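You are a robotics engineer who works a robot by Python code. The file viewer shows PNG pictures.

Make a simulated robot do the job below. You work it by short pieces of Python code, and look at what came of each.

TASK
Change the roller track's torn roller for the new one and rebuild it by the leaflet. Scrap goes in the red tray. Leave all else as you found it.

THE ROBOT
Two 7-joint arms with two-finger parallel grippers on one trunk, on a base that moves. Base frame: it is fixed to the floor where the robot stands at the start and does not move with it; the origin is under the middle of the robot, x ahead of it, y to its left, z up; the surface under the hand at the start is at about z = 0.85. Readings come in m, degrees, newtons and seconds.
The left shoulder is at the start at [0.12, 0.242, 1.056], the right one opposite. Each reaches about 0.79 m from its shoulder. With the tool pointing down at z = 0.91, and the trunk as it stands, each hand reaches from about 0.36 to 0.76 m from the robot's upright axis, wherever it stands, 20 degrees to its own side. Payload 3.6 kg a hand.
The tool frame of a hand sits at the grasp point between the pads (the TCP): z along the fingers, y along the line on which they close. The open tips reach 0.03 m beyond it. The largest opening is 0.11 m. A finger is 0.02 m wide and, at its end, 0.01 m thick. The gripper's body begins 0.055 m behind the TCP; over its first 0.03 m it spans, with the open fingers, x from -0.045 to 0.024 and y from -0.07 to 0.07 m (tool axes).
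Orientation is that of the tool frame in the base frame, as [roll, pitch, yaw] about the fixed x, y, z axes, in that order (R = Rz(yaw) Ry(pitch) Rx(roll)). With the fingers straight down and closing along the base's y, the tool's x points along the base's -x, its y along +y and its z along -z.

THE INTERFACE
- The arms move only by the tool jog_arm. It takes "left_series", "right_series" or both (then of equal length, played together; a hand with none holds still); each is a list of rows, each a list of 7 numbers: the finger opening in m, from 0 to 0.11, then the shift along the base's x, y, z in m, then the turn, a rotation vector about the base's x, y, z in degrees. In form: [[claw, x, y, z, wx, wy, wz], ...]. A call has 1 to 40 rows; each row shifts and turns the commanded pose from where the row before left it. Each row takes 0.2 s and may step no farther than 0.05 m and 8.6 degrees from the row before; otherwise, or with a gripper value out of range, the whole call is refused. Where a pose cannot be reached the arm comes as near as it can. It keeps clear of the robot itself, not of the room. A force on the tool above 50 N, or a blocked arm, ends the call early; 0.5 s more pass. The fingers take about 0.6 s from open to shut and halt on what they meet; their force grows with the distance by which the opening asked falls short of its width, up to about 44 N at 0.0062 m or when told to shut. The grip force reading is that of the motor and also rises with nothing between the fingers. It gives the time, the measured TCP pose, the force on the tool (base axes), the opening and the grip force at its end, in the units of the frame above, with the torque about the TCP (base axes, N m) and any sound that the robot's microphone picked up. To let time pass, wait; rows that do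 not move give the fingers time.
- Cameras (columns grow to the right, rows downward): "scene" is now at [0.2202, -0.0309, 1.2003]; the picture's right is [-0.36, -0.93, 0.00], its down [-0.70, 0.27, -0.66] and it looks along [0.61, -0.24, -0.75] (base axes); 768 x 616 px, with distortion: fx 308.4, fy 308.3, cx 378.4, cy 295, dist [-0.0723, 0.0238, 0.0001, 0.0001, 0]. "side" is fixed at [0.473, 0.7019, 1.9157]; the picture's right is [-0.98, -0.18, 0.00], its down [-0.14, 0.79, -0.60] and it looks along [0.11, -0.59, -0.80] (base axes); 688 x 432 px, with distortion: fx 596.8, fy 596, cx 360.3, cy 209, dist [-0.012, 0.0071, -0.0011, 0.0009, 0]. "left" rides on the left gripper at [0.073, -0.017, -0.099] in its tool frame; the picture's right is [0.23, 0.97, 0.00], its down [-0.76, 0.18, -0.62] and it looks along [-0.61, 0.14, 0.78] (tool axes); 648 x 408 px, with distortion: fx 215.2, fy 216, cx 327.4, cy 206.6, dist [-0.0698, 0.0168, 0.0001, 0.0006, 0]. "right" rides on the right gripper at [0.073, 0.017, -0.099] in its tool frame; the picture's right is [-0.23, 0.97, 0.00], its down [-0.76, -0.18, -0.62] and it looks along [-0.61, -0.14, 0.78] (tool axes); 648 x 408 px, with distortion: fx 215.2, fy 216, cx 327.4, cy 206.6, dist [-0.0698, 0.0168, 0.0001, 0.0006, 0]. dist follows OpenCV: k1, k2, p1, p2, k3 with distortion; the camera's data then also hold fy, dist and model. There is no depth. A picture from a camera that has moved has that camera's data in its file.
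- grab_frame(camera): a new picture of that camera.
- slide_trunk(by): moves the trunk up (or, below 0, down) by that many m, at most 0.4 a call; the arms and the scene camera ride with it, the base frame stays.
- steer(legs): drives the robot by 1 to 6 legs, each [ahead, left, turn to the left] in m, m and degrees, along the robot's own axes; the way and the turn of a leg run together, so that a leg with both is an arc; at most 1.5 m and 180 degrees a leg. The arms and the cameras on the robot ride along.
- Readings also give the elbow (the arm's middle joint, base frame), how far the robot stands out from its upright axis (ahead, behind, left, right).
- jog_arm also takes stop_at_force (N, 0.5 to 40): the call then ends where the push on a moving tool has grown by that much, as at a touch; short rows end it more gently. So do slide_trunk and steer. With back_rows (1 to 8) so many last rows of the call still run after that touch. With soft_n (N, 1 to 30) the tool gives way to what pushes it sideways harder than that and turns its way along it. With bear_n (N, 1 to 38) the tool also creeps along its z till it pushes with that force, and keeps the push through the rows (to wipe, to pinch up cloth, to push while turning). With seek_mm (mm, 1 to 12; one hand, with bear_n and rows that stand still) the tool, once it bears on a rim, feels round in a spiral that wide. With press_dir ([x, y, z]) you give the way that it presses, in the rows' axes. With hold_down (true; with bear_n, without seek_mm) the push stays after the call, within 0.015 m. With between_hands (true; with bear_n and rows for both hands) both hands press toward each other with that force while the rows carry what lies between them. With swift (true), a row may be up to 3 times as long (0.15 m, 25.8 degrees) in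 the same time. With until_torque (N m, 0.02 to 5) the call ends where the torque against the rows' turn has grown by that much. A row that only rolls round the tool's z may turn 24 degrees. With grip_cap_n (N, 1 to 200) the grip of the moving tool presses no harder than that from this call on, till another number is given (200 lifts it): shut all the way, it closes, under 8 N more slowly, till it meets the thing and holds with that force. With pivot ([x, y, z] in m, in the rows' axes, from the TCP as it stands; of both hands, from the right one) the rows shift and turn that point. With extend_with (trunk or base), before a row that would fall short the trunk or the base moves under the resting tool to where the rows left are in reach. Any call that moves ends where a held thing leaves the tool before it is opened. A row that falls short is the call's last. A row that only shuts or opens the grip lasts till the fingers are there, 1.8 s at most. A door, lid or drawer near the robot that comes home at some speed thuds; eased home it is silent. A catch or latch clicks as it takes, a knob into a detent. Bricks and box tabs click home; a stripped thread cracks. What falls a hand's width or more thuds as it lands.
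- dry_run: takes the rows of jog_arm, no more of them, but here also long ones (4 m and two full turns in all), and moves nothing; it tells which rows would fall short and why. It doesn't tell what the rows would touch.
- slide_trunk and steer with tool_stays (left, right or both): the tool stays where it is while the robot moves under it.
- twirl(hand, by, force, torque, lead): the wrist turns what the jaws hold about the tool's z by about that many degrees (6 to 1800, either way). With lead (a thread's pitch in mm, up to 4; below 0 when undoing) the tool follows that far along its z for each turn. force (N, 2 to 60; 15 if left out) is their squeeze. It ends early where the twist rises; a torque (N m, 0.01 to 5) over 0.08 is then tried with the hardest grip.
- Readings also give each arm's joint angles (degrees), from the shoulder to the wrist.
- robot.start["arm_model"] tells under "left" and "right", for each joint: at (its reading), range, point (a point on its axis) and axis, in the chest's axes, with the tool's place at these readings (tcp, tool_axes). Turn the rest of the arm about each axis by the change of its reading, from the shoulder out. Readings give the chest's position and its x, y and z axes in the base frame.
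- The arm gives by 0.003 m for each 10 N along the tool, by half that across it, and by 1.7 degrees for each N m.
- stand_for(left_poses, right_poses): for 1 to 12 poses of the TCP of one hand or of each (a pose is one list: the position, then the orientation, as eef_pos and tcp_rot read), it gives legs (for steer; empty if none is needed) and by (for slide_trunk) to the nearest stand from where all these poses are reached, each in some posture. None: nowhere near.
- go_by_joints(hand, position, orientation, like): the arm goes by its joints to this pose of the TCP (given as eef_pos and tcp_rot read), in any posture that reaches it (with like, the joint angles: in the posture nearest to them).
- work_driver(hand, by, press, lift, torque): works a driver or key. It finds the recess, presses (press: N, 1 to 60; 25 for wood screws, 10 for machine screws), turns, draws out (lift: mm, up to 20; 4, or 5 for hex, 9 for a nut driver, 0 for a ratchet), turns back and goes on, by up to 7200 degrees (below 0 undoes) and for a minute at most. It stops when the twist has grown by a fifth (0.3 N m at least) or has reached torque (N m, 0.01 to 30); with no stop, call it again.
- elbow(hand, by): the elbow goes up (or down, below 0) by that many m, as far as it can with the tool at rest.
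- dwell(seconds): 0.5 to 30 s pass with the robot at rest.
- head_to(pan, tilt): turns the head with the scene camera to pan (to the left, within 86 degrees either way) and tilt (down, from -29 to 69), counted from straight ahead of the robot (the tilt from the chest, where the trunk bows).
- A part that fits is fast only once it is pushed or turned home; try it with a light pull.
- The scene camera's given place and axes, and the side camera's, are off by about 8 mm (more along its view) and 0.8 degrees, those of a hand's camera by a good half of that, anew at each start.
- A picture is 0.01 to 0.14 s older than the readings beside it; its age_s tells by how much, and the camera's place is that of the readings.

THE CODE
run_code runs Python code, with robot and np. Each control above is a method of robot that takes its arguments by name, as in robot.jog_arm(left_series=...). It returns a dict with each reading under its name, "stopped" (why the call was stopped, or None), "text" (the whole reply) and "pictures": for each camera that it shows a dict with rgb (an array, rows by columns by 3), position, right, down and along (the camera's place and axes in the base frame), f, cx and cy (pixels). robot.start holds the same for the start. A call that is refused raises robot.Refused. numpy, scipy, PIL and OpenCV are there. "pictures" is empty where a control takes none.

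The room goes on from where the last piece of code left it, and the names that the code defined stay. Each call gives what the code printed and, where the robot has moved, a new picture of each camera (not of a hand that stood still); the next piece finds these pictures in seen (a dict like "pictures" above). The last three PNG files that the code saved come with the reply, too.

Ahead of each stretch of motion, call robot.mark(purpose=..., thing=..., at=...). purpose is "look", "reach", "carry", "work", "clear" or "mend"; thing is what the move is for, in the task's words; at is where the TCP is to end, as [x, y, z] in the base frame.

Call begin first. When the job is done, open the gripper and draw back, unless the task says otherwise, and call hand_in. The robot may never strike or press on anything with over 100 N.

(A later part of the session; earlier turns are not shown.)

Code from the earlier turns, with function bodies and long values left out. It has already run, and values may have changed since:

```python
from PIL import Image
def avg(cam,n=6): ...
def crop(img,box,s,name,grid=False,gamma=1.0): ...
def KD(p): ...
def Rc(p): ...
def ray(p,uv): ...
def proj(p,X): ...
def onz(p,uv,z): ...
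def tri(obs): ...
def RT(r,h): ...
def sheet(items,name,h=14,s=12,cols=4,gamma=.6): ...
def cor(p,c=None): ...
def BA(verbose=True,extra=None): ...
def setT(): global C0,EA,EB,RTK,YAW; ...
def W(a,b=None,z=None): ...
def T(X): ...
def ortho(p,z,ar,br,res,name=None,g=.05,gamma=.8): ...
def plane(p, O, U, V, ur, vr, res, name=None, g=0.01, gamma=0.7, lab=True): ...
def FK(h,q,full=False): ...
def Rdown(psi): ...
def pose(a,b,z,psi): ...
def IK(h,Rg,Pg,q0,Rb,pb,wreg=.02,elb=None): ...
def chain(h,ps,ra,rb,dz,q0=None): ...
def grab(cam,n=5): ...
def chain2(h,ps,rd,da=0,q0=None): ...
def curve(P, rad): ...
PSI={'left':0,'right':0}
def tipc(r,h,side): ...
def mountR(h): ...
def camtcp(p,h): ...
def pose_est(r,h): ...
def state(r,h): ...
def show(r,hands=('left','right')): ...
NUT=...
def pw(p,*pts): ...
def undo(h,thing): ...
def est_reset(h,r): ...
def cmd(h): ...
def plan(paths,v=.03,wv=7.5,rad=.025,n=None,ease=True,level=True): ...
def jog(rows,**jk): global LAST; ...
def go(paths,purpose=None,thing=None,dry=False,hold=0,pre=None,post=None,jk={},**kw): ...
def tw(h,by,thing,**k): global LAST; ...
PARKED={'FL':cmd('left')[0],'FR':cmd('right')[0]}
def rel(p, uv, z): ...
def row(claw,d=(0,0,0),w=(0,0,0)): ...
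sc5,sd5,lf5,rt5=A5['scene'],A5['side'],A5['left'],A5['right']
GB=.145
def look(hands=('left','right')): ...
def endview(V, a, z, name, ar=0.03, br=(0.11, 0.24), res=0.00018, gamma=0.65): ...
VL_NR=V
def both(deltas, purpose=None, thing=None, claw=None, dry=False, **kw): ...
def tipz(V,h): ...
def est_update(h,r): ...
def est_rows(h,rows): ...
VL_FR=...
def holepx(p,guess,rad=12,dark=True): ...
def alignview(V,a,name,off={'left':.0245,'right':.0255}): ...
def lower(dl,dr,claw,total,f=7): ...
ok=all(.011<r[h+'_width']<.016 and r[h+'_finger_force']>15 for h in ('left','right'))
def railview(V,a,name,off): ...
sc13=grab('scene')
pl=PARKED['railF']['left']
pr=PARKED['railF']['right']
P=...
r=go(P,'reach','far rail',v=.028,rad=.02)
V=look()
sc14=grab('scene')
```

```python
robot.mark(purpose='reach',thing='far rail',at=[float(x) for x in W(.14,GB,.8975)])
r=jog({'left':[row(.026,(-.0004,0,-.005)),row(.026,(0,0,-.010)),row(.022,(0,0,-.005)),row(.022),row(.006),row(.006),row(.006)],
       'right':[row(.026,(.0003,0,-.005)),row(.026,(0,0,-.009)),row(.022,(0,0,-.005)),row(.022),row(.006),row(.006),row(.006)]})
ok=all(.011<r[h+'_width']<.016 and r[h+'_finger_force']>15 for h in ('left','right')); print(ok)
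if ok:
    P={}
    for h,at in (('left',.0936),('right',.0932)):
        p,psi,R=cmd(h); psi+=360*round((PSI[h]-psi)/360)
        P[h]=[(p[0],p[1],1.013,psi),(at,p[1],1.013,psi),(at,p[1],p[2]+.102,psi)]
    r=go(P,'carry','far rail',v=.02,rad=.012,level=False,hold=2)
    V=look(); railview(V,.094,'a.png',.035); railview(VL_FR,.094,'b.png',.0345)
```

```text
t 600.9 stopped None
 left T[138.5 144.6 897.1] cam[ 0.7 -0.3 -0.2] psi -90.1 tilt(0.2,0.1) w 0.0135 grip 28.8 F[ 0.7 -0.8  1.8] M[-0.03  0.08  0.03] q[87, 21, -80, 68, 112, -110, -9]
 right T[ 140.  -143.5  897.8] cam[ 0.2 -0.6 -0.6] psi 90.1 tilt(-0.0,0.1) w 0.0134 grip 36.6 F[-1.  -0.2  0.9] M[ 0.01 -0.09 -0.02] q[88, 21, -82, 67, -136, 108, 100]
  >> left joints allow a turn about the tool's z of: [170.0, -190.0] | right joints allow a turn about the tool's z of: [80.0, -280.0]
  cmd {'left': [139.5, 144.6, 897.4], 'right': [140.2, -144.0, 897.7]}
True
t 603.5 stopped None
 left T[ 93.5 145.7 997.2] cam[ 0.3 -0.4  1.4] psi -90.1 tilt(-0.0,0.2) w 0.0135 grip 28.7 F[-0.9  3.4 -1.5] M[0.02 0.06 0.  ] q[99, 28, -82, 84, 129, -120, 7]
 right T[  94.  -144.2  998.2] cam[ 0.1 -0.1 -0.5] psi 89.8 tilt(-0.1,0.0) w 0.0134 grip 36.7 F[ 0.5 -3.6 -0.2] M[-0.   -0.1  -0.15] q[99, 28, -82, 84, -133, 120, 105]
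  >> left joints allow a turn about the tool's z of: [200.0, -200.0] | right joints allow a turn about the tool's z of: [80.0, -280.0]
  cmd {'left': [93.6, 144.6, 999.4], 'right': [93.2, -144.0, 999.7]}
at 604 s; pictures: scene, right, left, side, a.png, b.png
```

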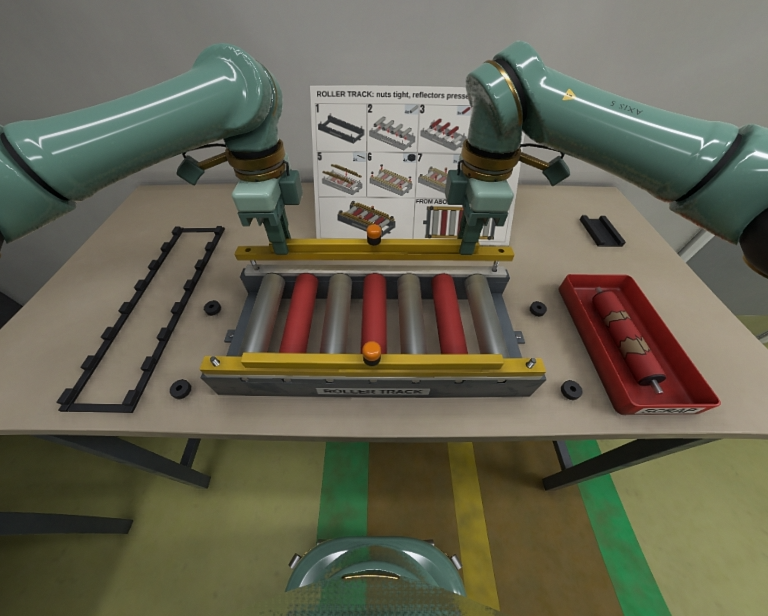

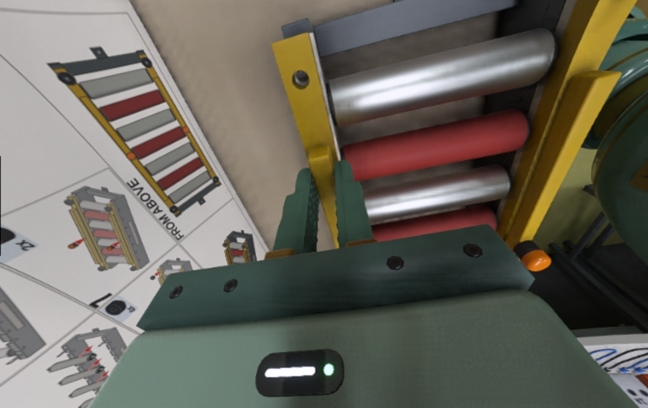

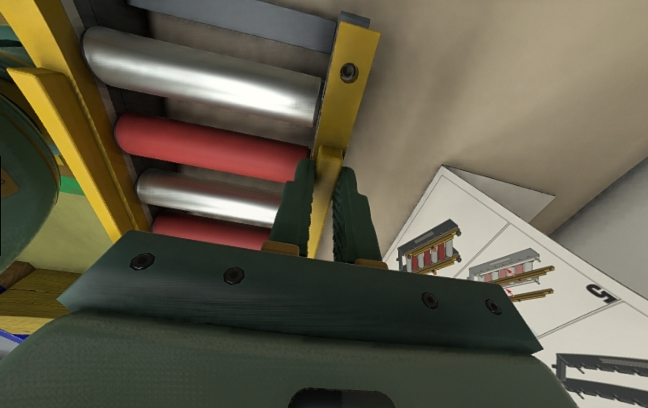

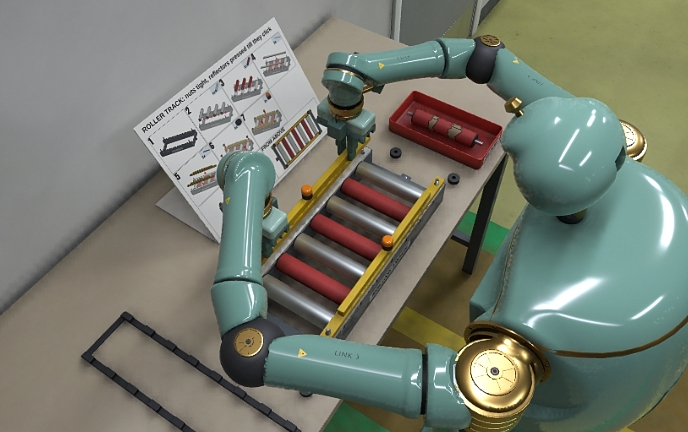

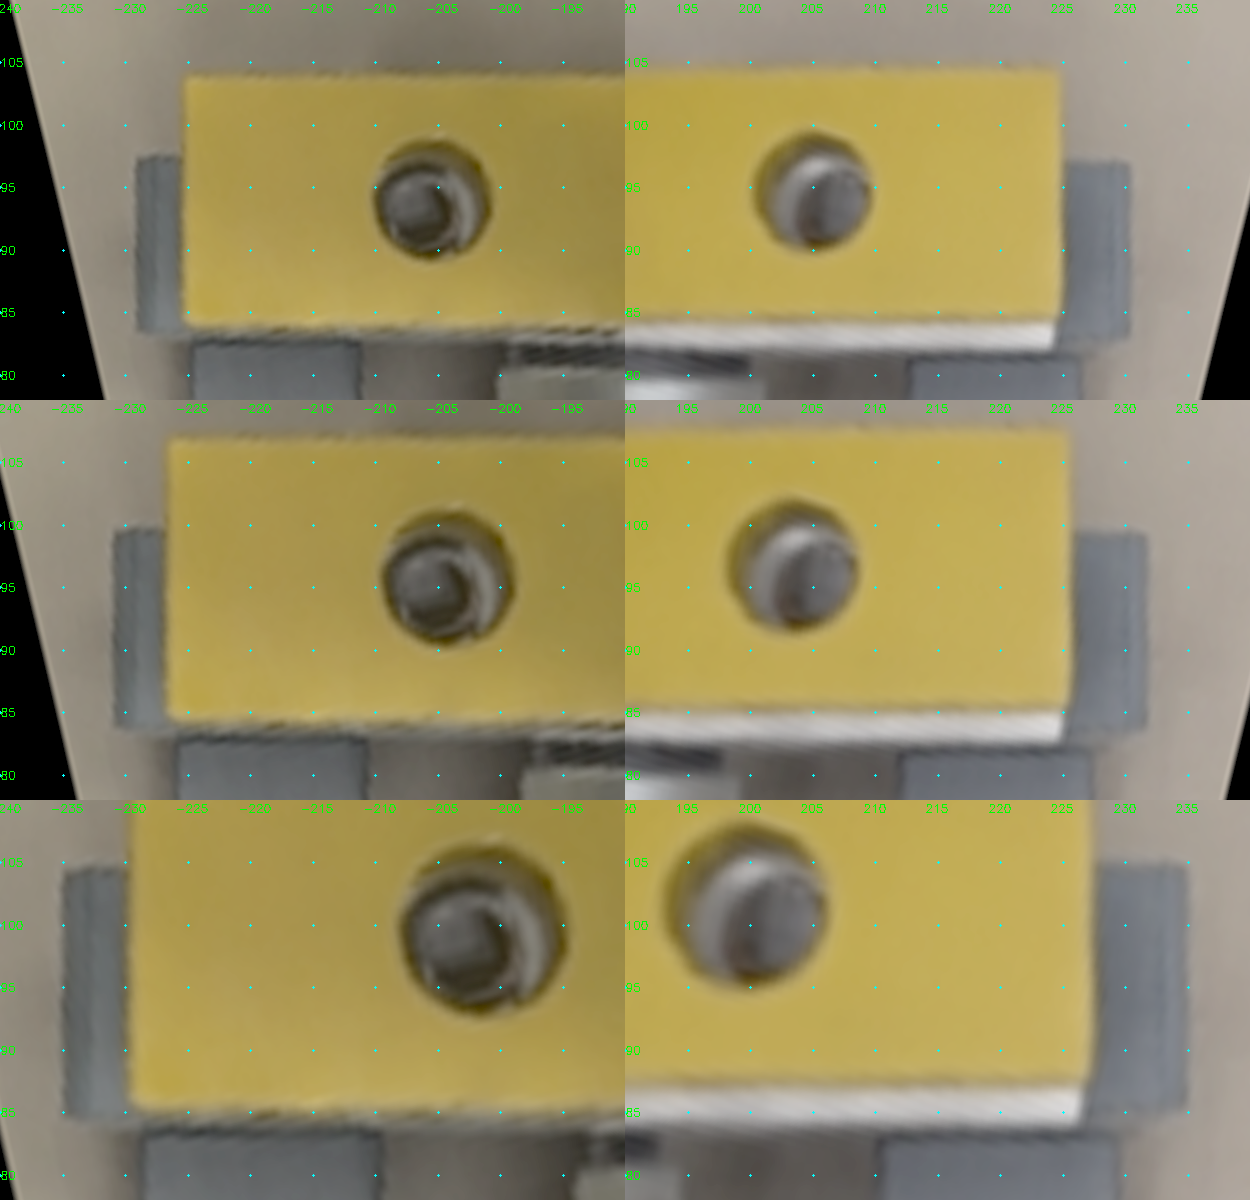

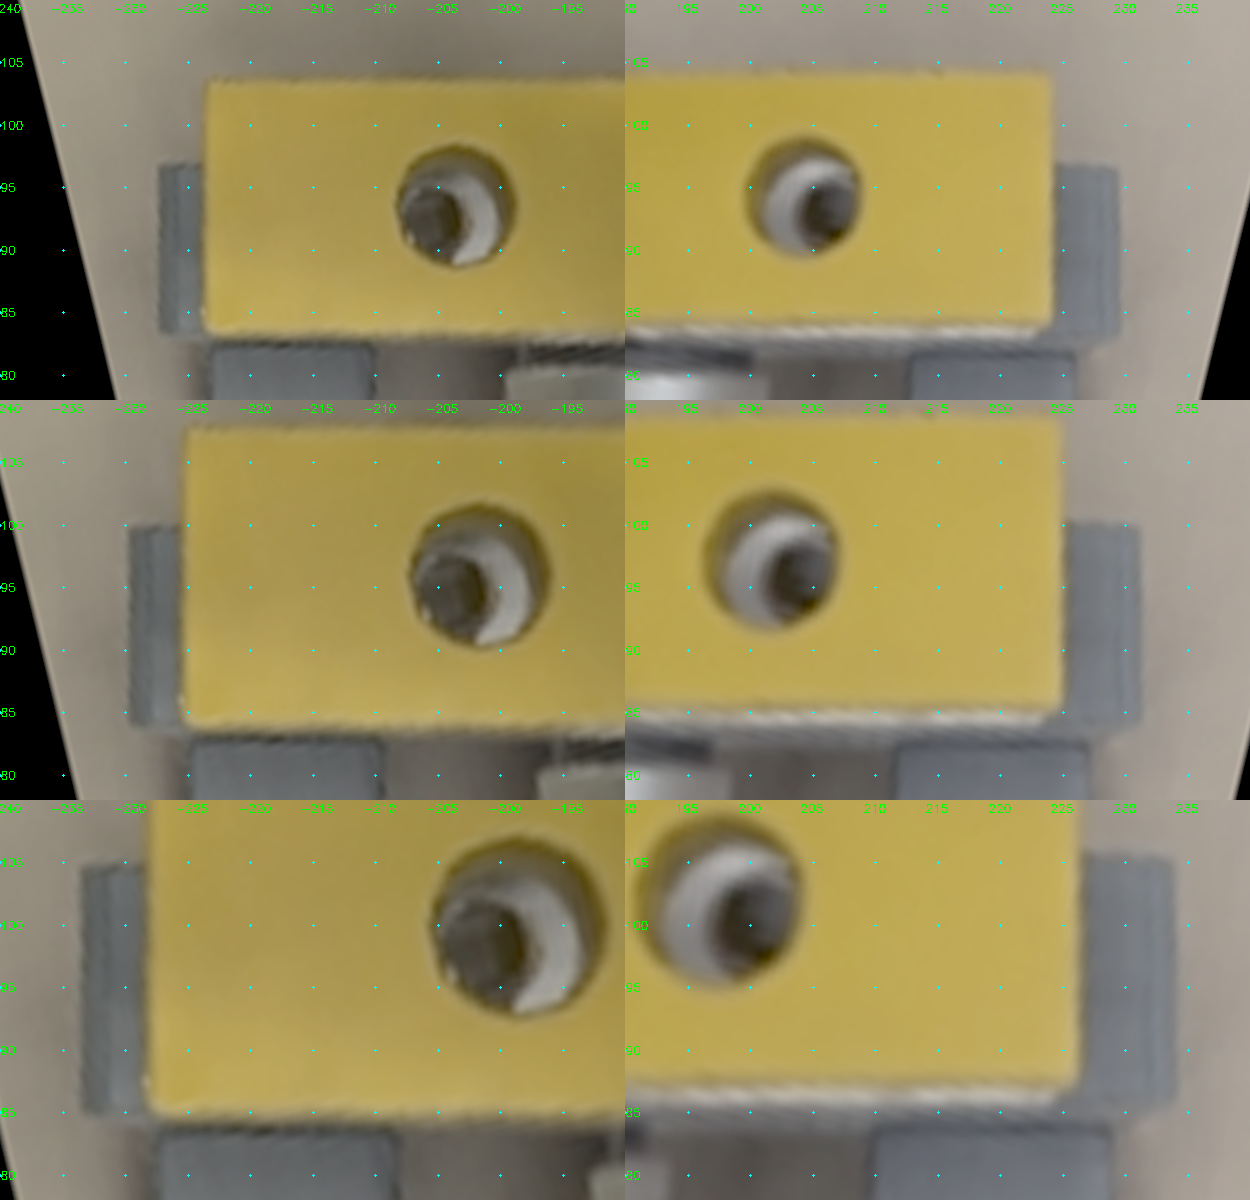

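```python
r=lower((.0003,0),(.0002,0),.006,.036,f=8)
V=look()
Image.fromarray(endview(V,.094,.932,None)).save('a.png')
sc13=grab('scene')
Image.fromarray(np.vstack([plane(p,(.084,0,0),(0,-1,0),(0,0,1),(-.25,.25),(.89,1.0),.00033,None,g=.02) for p in (sc5,sc13)])).save('b.png')
```

```text
t 606.9 stopped stopped in row 13 (right hand): the force on the tool changed by as much as was asked; the commanded pose now lies on the row's line, as far along as the tool got
 left T[ 95.2 144.8 968.5] cam[-0.3 -0.2 -0.3] psi -90.2 tilt(0.2,0.3) w 0.0135 grip 28.2 F[0.7 0.7 2.3] M[0.03 0.08 0.  ] q[95, 28, -82, 84, 124, -118, 5]
 right T[  94.1 -143.4  967.3] cam[ 0.1 -0.2 -0.7] psi 89.8 tilt(0.1,0.1) w 0.0134 grip 37.3 F[1.3 0.5 2.3] M[ 0.02 -0.07 -0.04] q[95, 28, -82, 85, -134, 117, 107]
  >> left joints allow a turn about the tool's z of: [200.0, -200.0] | right joints allow a turn about the tool's z of: [80.0, -290.0] | stopped in row 13 (right hand): the force on the tool changed by as much as was asked; the commanded pose now lies on the row's line, as far along as the tool got
  cmd {'left': [93.9, 144.6, 968.5], 'right': [93.4, -144.0, 967.3]}
at 607 s; pictures: scene, right, left, side, a.png, b.png
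```

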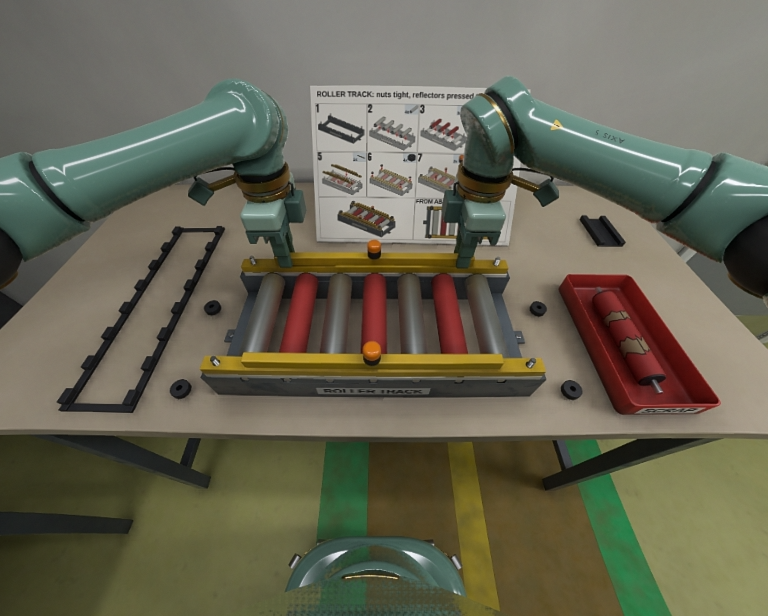

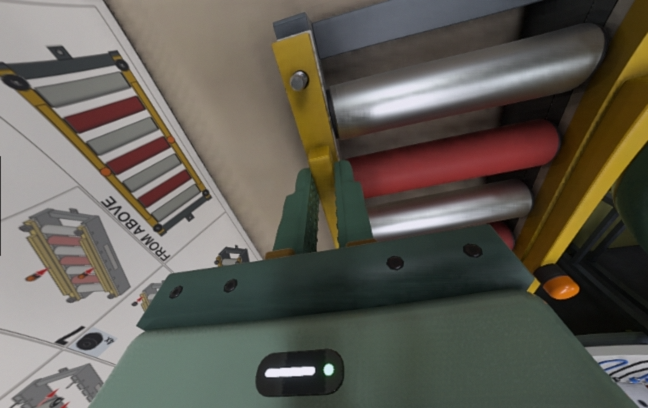

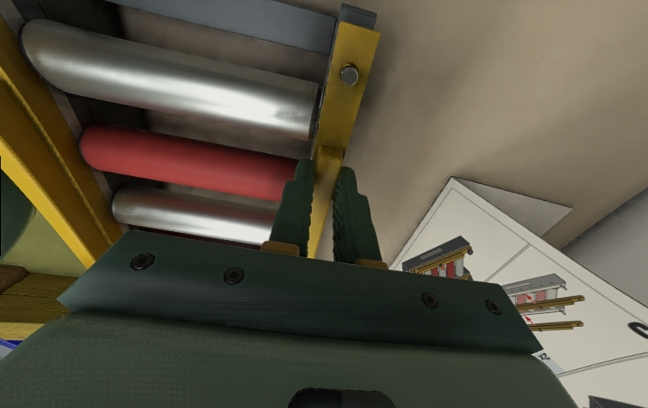

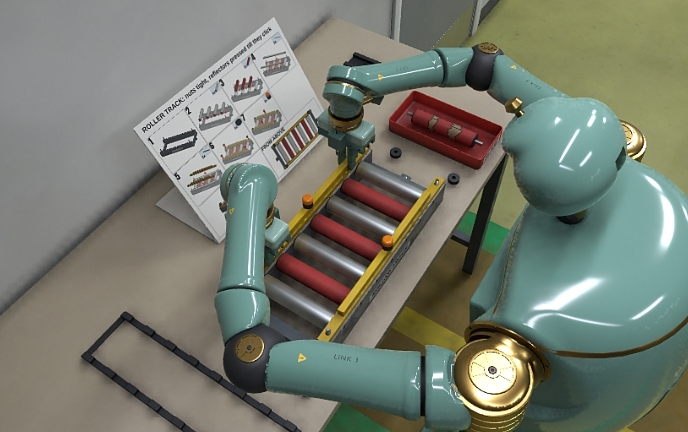

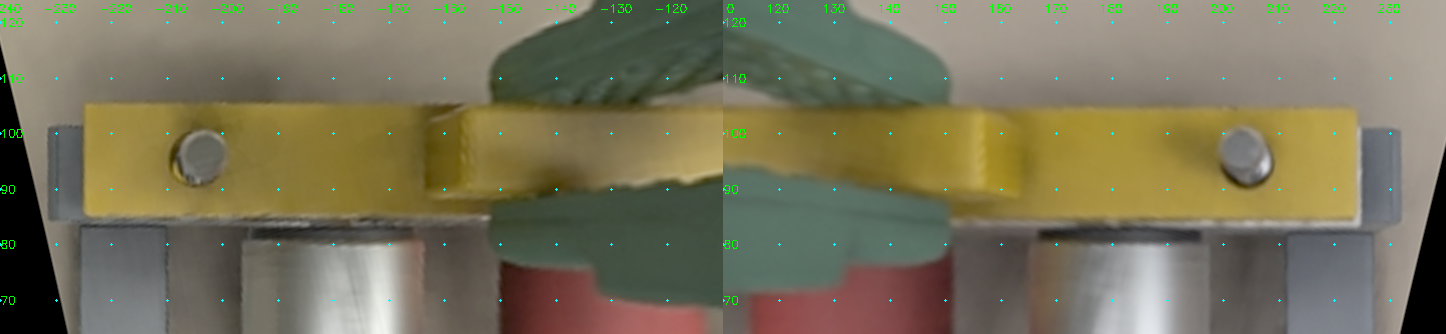

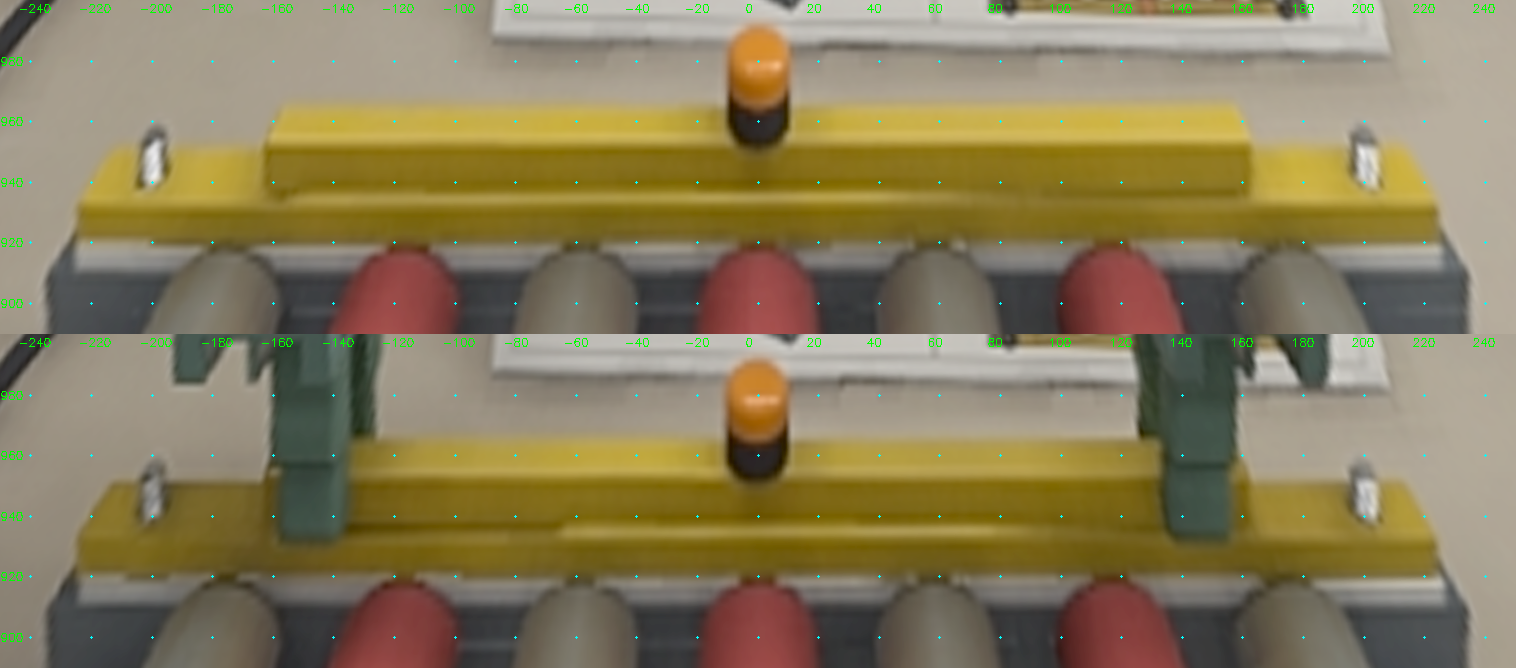

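```python
robot.mark(purpose='clear',thing='far rail',at=[float(x) for x in W(.094,GB,.995)])
r=jog({h:[row(.026),row(.026),row(.026,(0,0,.008)),row(.028,(0,0,.018))] for h in ('left','right')})
fl=PARKED['FL'];fr=PARKED['FR']; print(fl,fr)
P={'left':[(.092,.15,1.01,-90,.032),(fl[0],fl[1],1.01,-90,.04),(fl[0],fl[1],.902,-90,.04)],
   'right':[(.092,-.15,1.01,-262,.032),(fr[0],fr[1],1.01,-105,.04),(fr[0],fr[1],.95,-90,.04),(fr[0],fr[1],.902,-90,.04)]}
q=go(P,dry=True,v=.028,wv=8.3,rad=.02)
if 'every row' in q['text']: r=go(P,'reach','far nuts',v=.028,wv=8.3,rad=.02)
def nutview(V,cs,zs,name,R=.025,res=.0001):
    cols=[]
    for h in V:
        c=cs[h]; zz=zs[h]
        cols.append(np.vstack([plane(V[h],(0,0,z),(0,-1,0),(1,0,0),(-c[1]-R*1.4,-c[1]+R*1.4),(c[0]-R,c[0]+R),res,g=.005,gamma=.5) for z in zz]))
    hh=min(c.shape[0] for c in cols)
    Image.fromarray(np.hstack([c[:hh] for c in cols])).save(name)
V=look(); nutview(V,{'left':fl,'right':fr},{h:(.866,tipz(V,h)) for h in V},'a.png')
```

```text
t 608.8 stopped None
 left T[ 94.1 145.4 993.3] cam[ 0.1 -0.3 -0.5] psi -90.2 tilt(0.1,-0.2) w 0.0282 grip 0.0 F[-0.4 -0.1 -0.1] M[ 0.   -0.01 -0.02] q[98, 28, -82, 84, 128, -120, 6]
 right T[  93.9 -142.4  994.7] cam[ 0.8  0.1 -0.1] psi 90.3 tilt(-0.2,-0.0) w 0.0279 grip 0.1 F[ 0.4 -0.5  0.8] M[-0.01  0.02  0.02] q[98, 28, -82, 84, -133, 120, 105]
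  >> left joints allow a turn about the tool's z of: [200.0, -200.0] | right joints allow a turn about the tool's z of: [80.0, -280.0]
  cmd {'left': [94.0, 145.0, 994.1], 'right': [93.7, -143.2, 993.8]}
[0.0543 0.2938 0.8811] [ 0.0548 -0.295   0.882 ]
26 rows: every row is in reach
t 614.4 stopped None
 left T[ 54.3 293.1 902.4] cam[-0.   0.3  0.1] psi -89.8 tilt(0.2,-0.0) w 0.0395 grip 0.1 F[-0.4  0.1 -0.7] M[0.   0.   0.03] q[83, 52, -78, 97, 114, -109, -11]
 right T[  53.9 -296.   900. ] cam[ 0.1 -0.1  0.7] psi -90.1 tilt(-0.1,-0.2) w 0.0394 grip 0.0 F[-0.5  0.5  0.5] M[-0.    0.01 -0.04] q[103, 52, -106, 97, -117, 91, -72]
  >> left joints allow a turn about the tool's z of: [170.0, -190.0] | right joints allow a turn about the tool's z of: [270.0, -100.0]
  cmd {'left': [54.3, 293.5, 902.2], 'right': [54.4, -295.5, 901.2]}
at 614 s; pictures: scene, right, left, side, a.png
```

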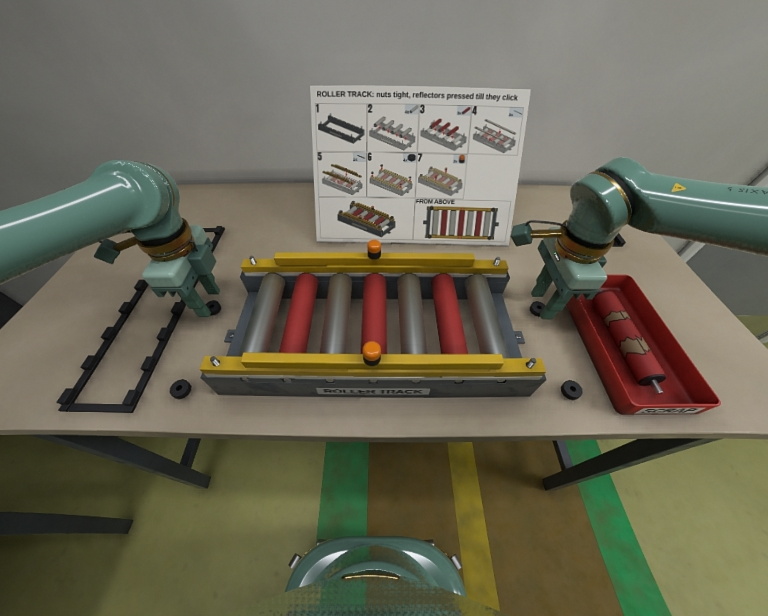

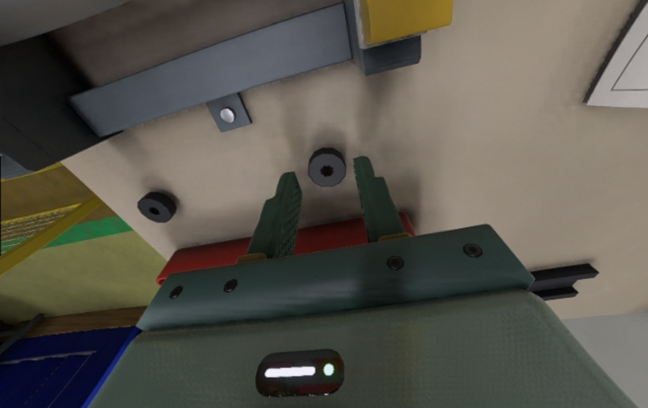

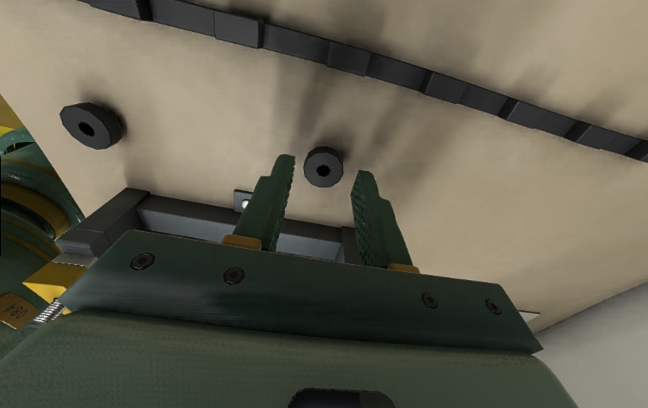

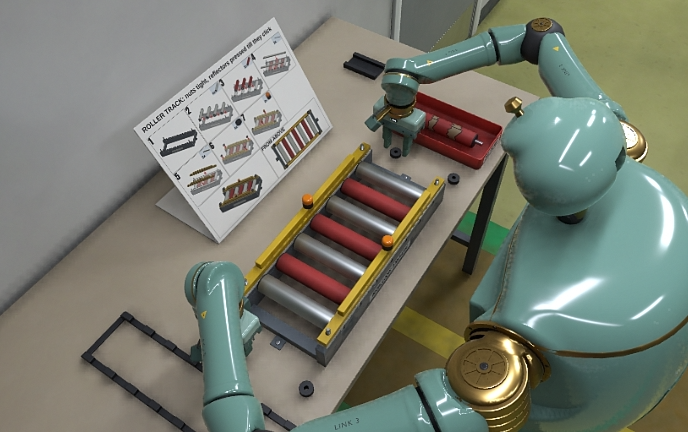

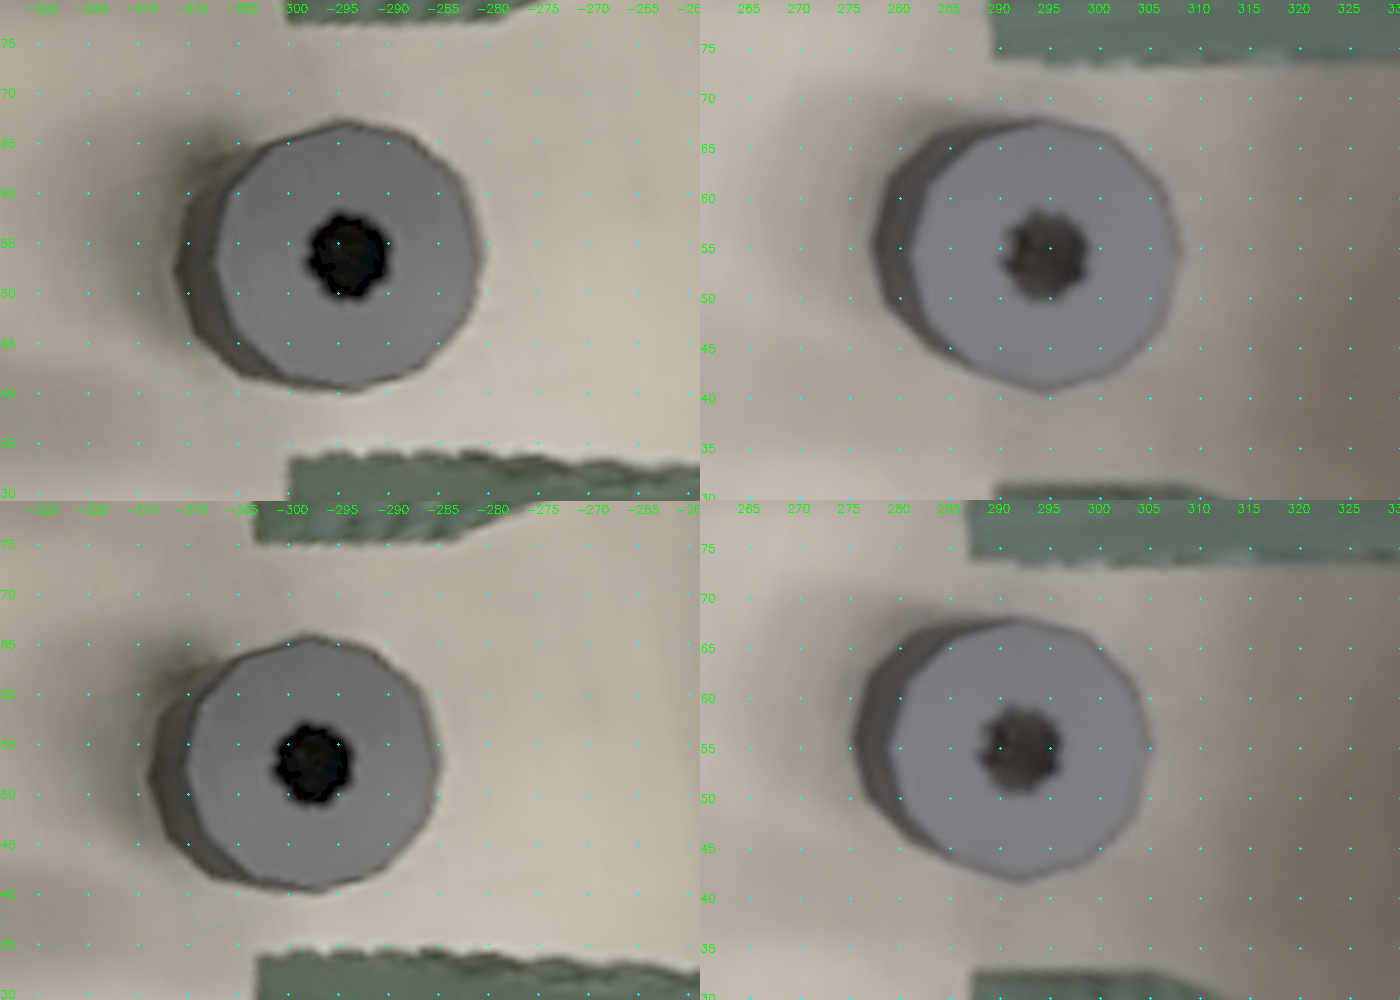

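```python
def picknuts(dl,dr,thing,at):
    robot.mark(purpose='reach',thing=thing,at=[float(x) for x in W(at[0],at[1],.8825)])
    rows={}
    for h,d in (('left',dl),('right',dr)):
        dz=cmd(h)[0][2]-.8825
        rows[h]=[row(.038,(d[0],d[1],-dz*.35)),row(.036,(0,0,-dz*.45)),row(.034,(0,0,-dz*.2)),row(.034),row(.022),row(.022),row(.022)]
    return jog(rows)
r=picknuts((-.0007,.0003),(.0012,.0019),'far nuts',fl)
VGN=look()
ok=all(.025<r[h+'_width']<.029 and r[h+'_finger_force']>12 for h in ('left','right')); print(ok)
def studview(V,a,name,off=.0165):
    cols=[]
    for h,s in (('left',1),('right',-1)):
        if h not in V: continue
        z=T(camtcp(V[h],h)[1])[2]
        ur=(-.24,-.155) if s>0 else (.155,.24)
        cols.append(np.vstack([plane(V[h],(0,0,zz),(0,-1,0),(1,0,0),ur,(a-.02,a+.02),.00011,g=.005,gamma=.55) for zz in (z-off,.932,.947)]))
    hh=min(c.shape[0] for c in cols)
    Image.fromarray(np.hstack([c[:hh] for c in cols])).save(name)
if ok:
    P={}
    for h,n in (('left','FL'),('right','FR')):
        p,psi,R=cmd(h)
        P[h]=[(p[0],p[1],1.005,-90),(*NUT[n],1.008,-90),(*NUT[n],.9845,-90)]
    r=go(P,'carry','far nuts',v=.025,rad=.02,hold=2)
    V=look(); studview(V,.094,'a.png')
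    sc15=grab('scene');sd15=grab('side')
    sheet([(sc15,(250,255)),(sc15,(498,256)),(sd15,(362,143)),(V['left'],(323,180)),(V['right'],(326,180))],'b.png',h=35,s=7,cols=3)
```

```text
t 616.2 stopped None
 left T[ 53.5 294.  883. ] cam[0.5 0.1 0.7] psi -89.8 tilt(0.1,-0.0) w 0.0267 grip 33.9 F[-0.3  0.5  0. ] M[0.03 0.05 0.03] q[81, 52, -78, 96, 112, -106, -13]
 right T[  55.6 -294.8  882.5] cam[ 0.3  0.2 -0.3] psi -90.2 tilt(-0.3,-0.1) w 0.0270 grip 34.3 F[-0.8  0.2  1.3] M[ 0.01 -0.01  0.  ] q[101, 51, -106, 96, -117, 89, -72]
  >> left joints allow a turn about the tool's z of: [170.0, -190.0] | right joints allow a turn about the tool's z of: [270.0, -100.0]
  cmd {'left': [53.5, 293.8, 882.7], 'right': [55.6, -294.0, 882.5]}
True
t 618.9 stopped None
 left T[ 92.3 206.  982.7] cam[-0.4 -0.2  0.1] psi -89.8 tilt(0.1,-0.1) w 0.0267 grip 33.5 F[-0.6 -0.4 -0.1] M[-0.02  0.01  0.02] q[96, 37, -81, 88, 127, -119, 1]
 right T[  92.5 -206.1  986.8] cam[ 0.   0.5 -0.2] psi -89.6 tilt(-0.0,0.2) w 0.0270 grip 34.1 F[ 0.8 -0.2  0. ] M[-0.02  0.04 -0.02] q[110, 37, -102, 88, -113, 102, -73]
  >> left joints allow a turn about the tool's z of: [200.0, -200.0] | right joints allow a turn about the tool's z of: [270.0, -100.0]
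  cmd {'left': [93.4, 205.6, 983.8], 'right': [93.2, -205.4, 985.4]}
at 619 s; pictures: scene, right, left, side, a.png, b.png
```

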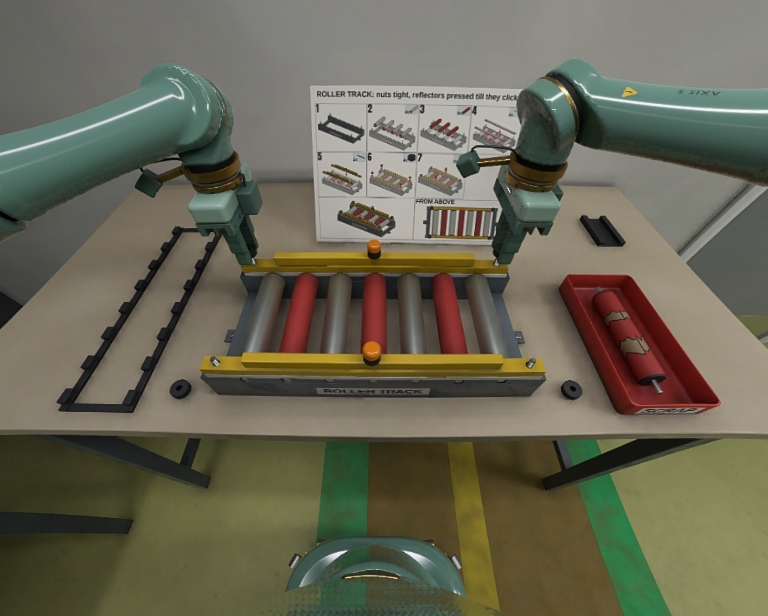

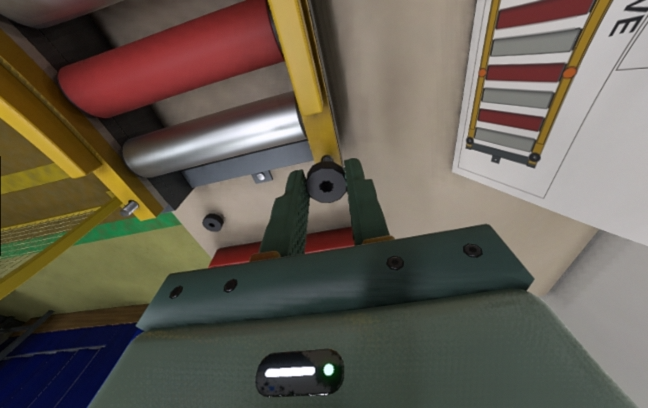

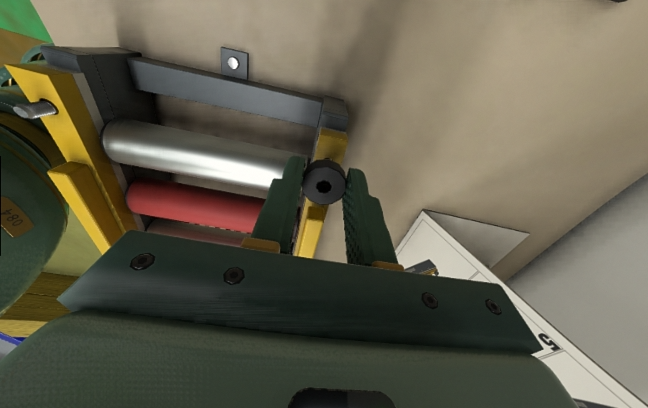

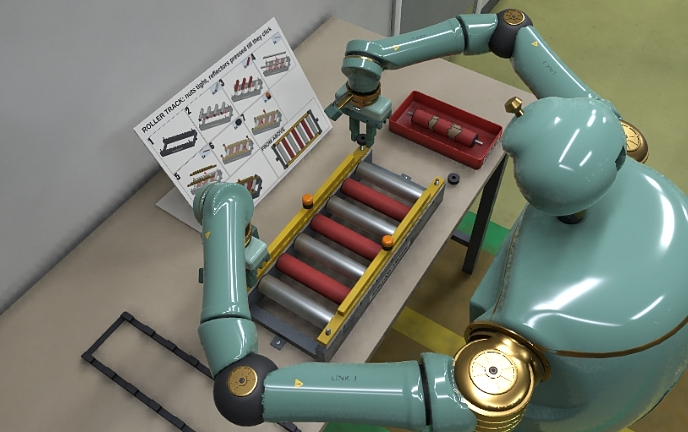

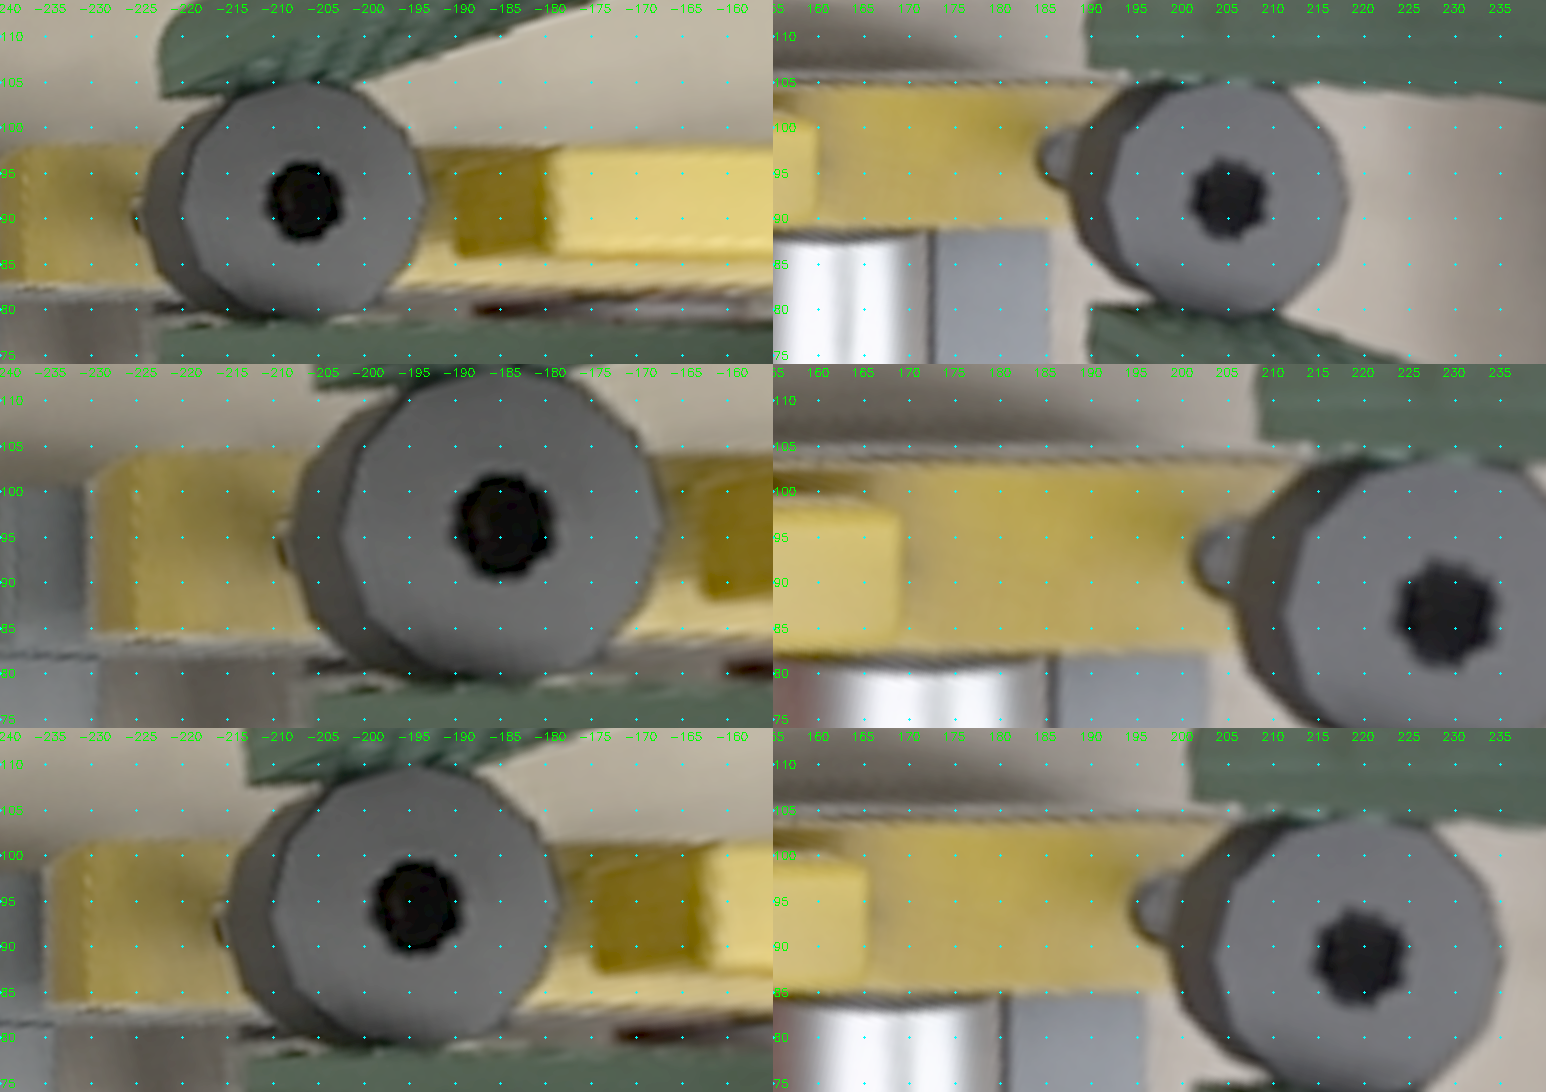

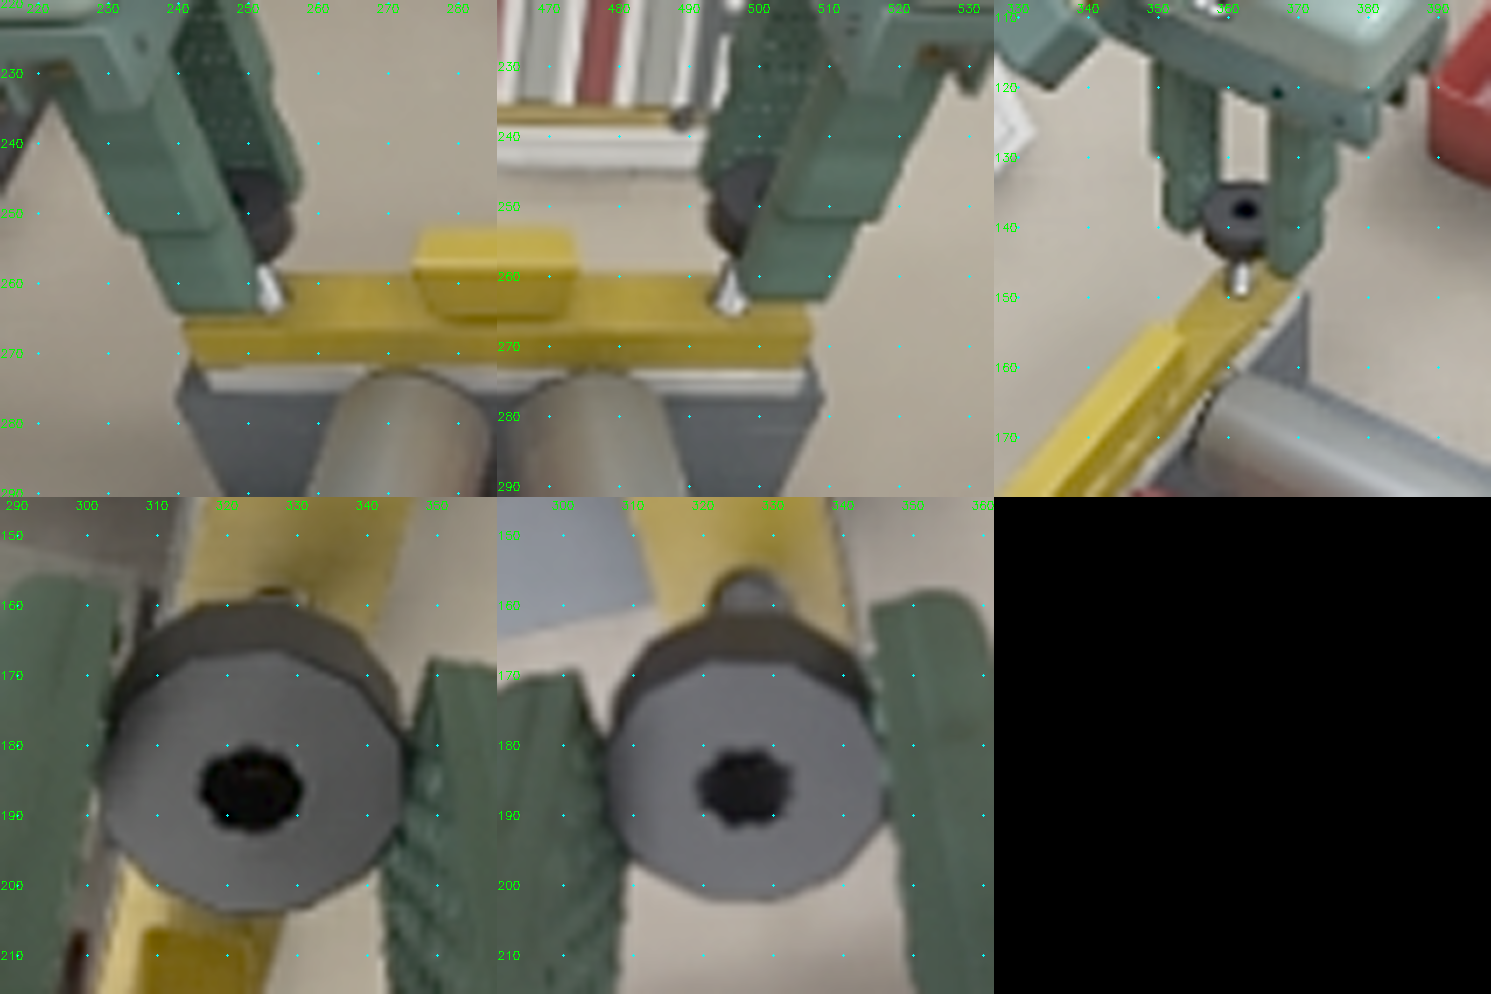

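```python
def slipnuts(dl,dr,thing,n,zt=.965):
    robot.mark(purpose='carry',thing=thing,at=[float(x) for x in W(*NUT[n],.9695)])
    rows={}
    for h,d in (('left',dl),('right',dr)):
        dz=cmd(h)[0][2]-zt-.001
        rows[h]=[row(.022,(d[0],d[1],0)),row(.022,(0,0,-.001))]+[row(.022,(0,0,-dz/9))]*9
    return jog(rows,stop_at_force=6)
r=slipnuts((.0022,-.0013),(.0009,.0005),'far nuts','FL')
V=look(); studview(V,.094,'a.png')
sc15=grab('scene');sd15=grab('side')
sheet([(sc15,(250,255)),(sc15,(498,256)),(sd15,(362,143)),(V['left'],(323,180)),(V['right'],(326,180))],'b.png',h=35,s=7,cols=3)
```

```text
t 620.6 stopped stopped in row 6 (left hand): the force on the tool changed by as much as was asked; the commanded pose now lies on the row's line, as far along as the tool got
 left T[ 96.2 205.7 980.3] cam[0.8 0.5 0.4] psi -89.8 tilt(0.1,-0.0) w 0.0267 grip 33.9 F[-1.1 -0.5  2.2] M[-0.    0.01  0.04] q[96, 36, -81, 86, 126, -119, 0]
 right T[  93.5 -204.3  980.6] cam[ 0.5  0.8 -0.2] psi -89.6 tilt(-0.1,0.2) w 0.0270 grip 33.9 F[-0.1 -0.1  0.3] M[-0.   -0.02 -0.03] q[110, 37, -102, 87, -113, 101, -72]
  >> left joints allow a turn about the tool's z of: [200.0, -200.0] | right joints allow a turn about the tool's z of: [270.0, -100.0] | stopped in row 6 (left hand): the force on the tool changed by as much as was asked; the commanded pose now lies on the row's line, as far along as the tool got
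  cmd {'left': [95.6, 204.3, 980.3], 'right': [94.1, -204.9, 980.6]}
at 621 s; pictures: scene, right, left, side, a.png, b.png
```

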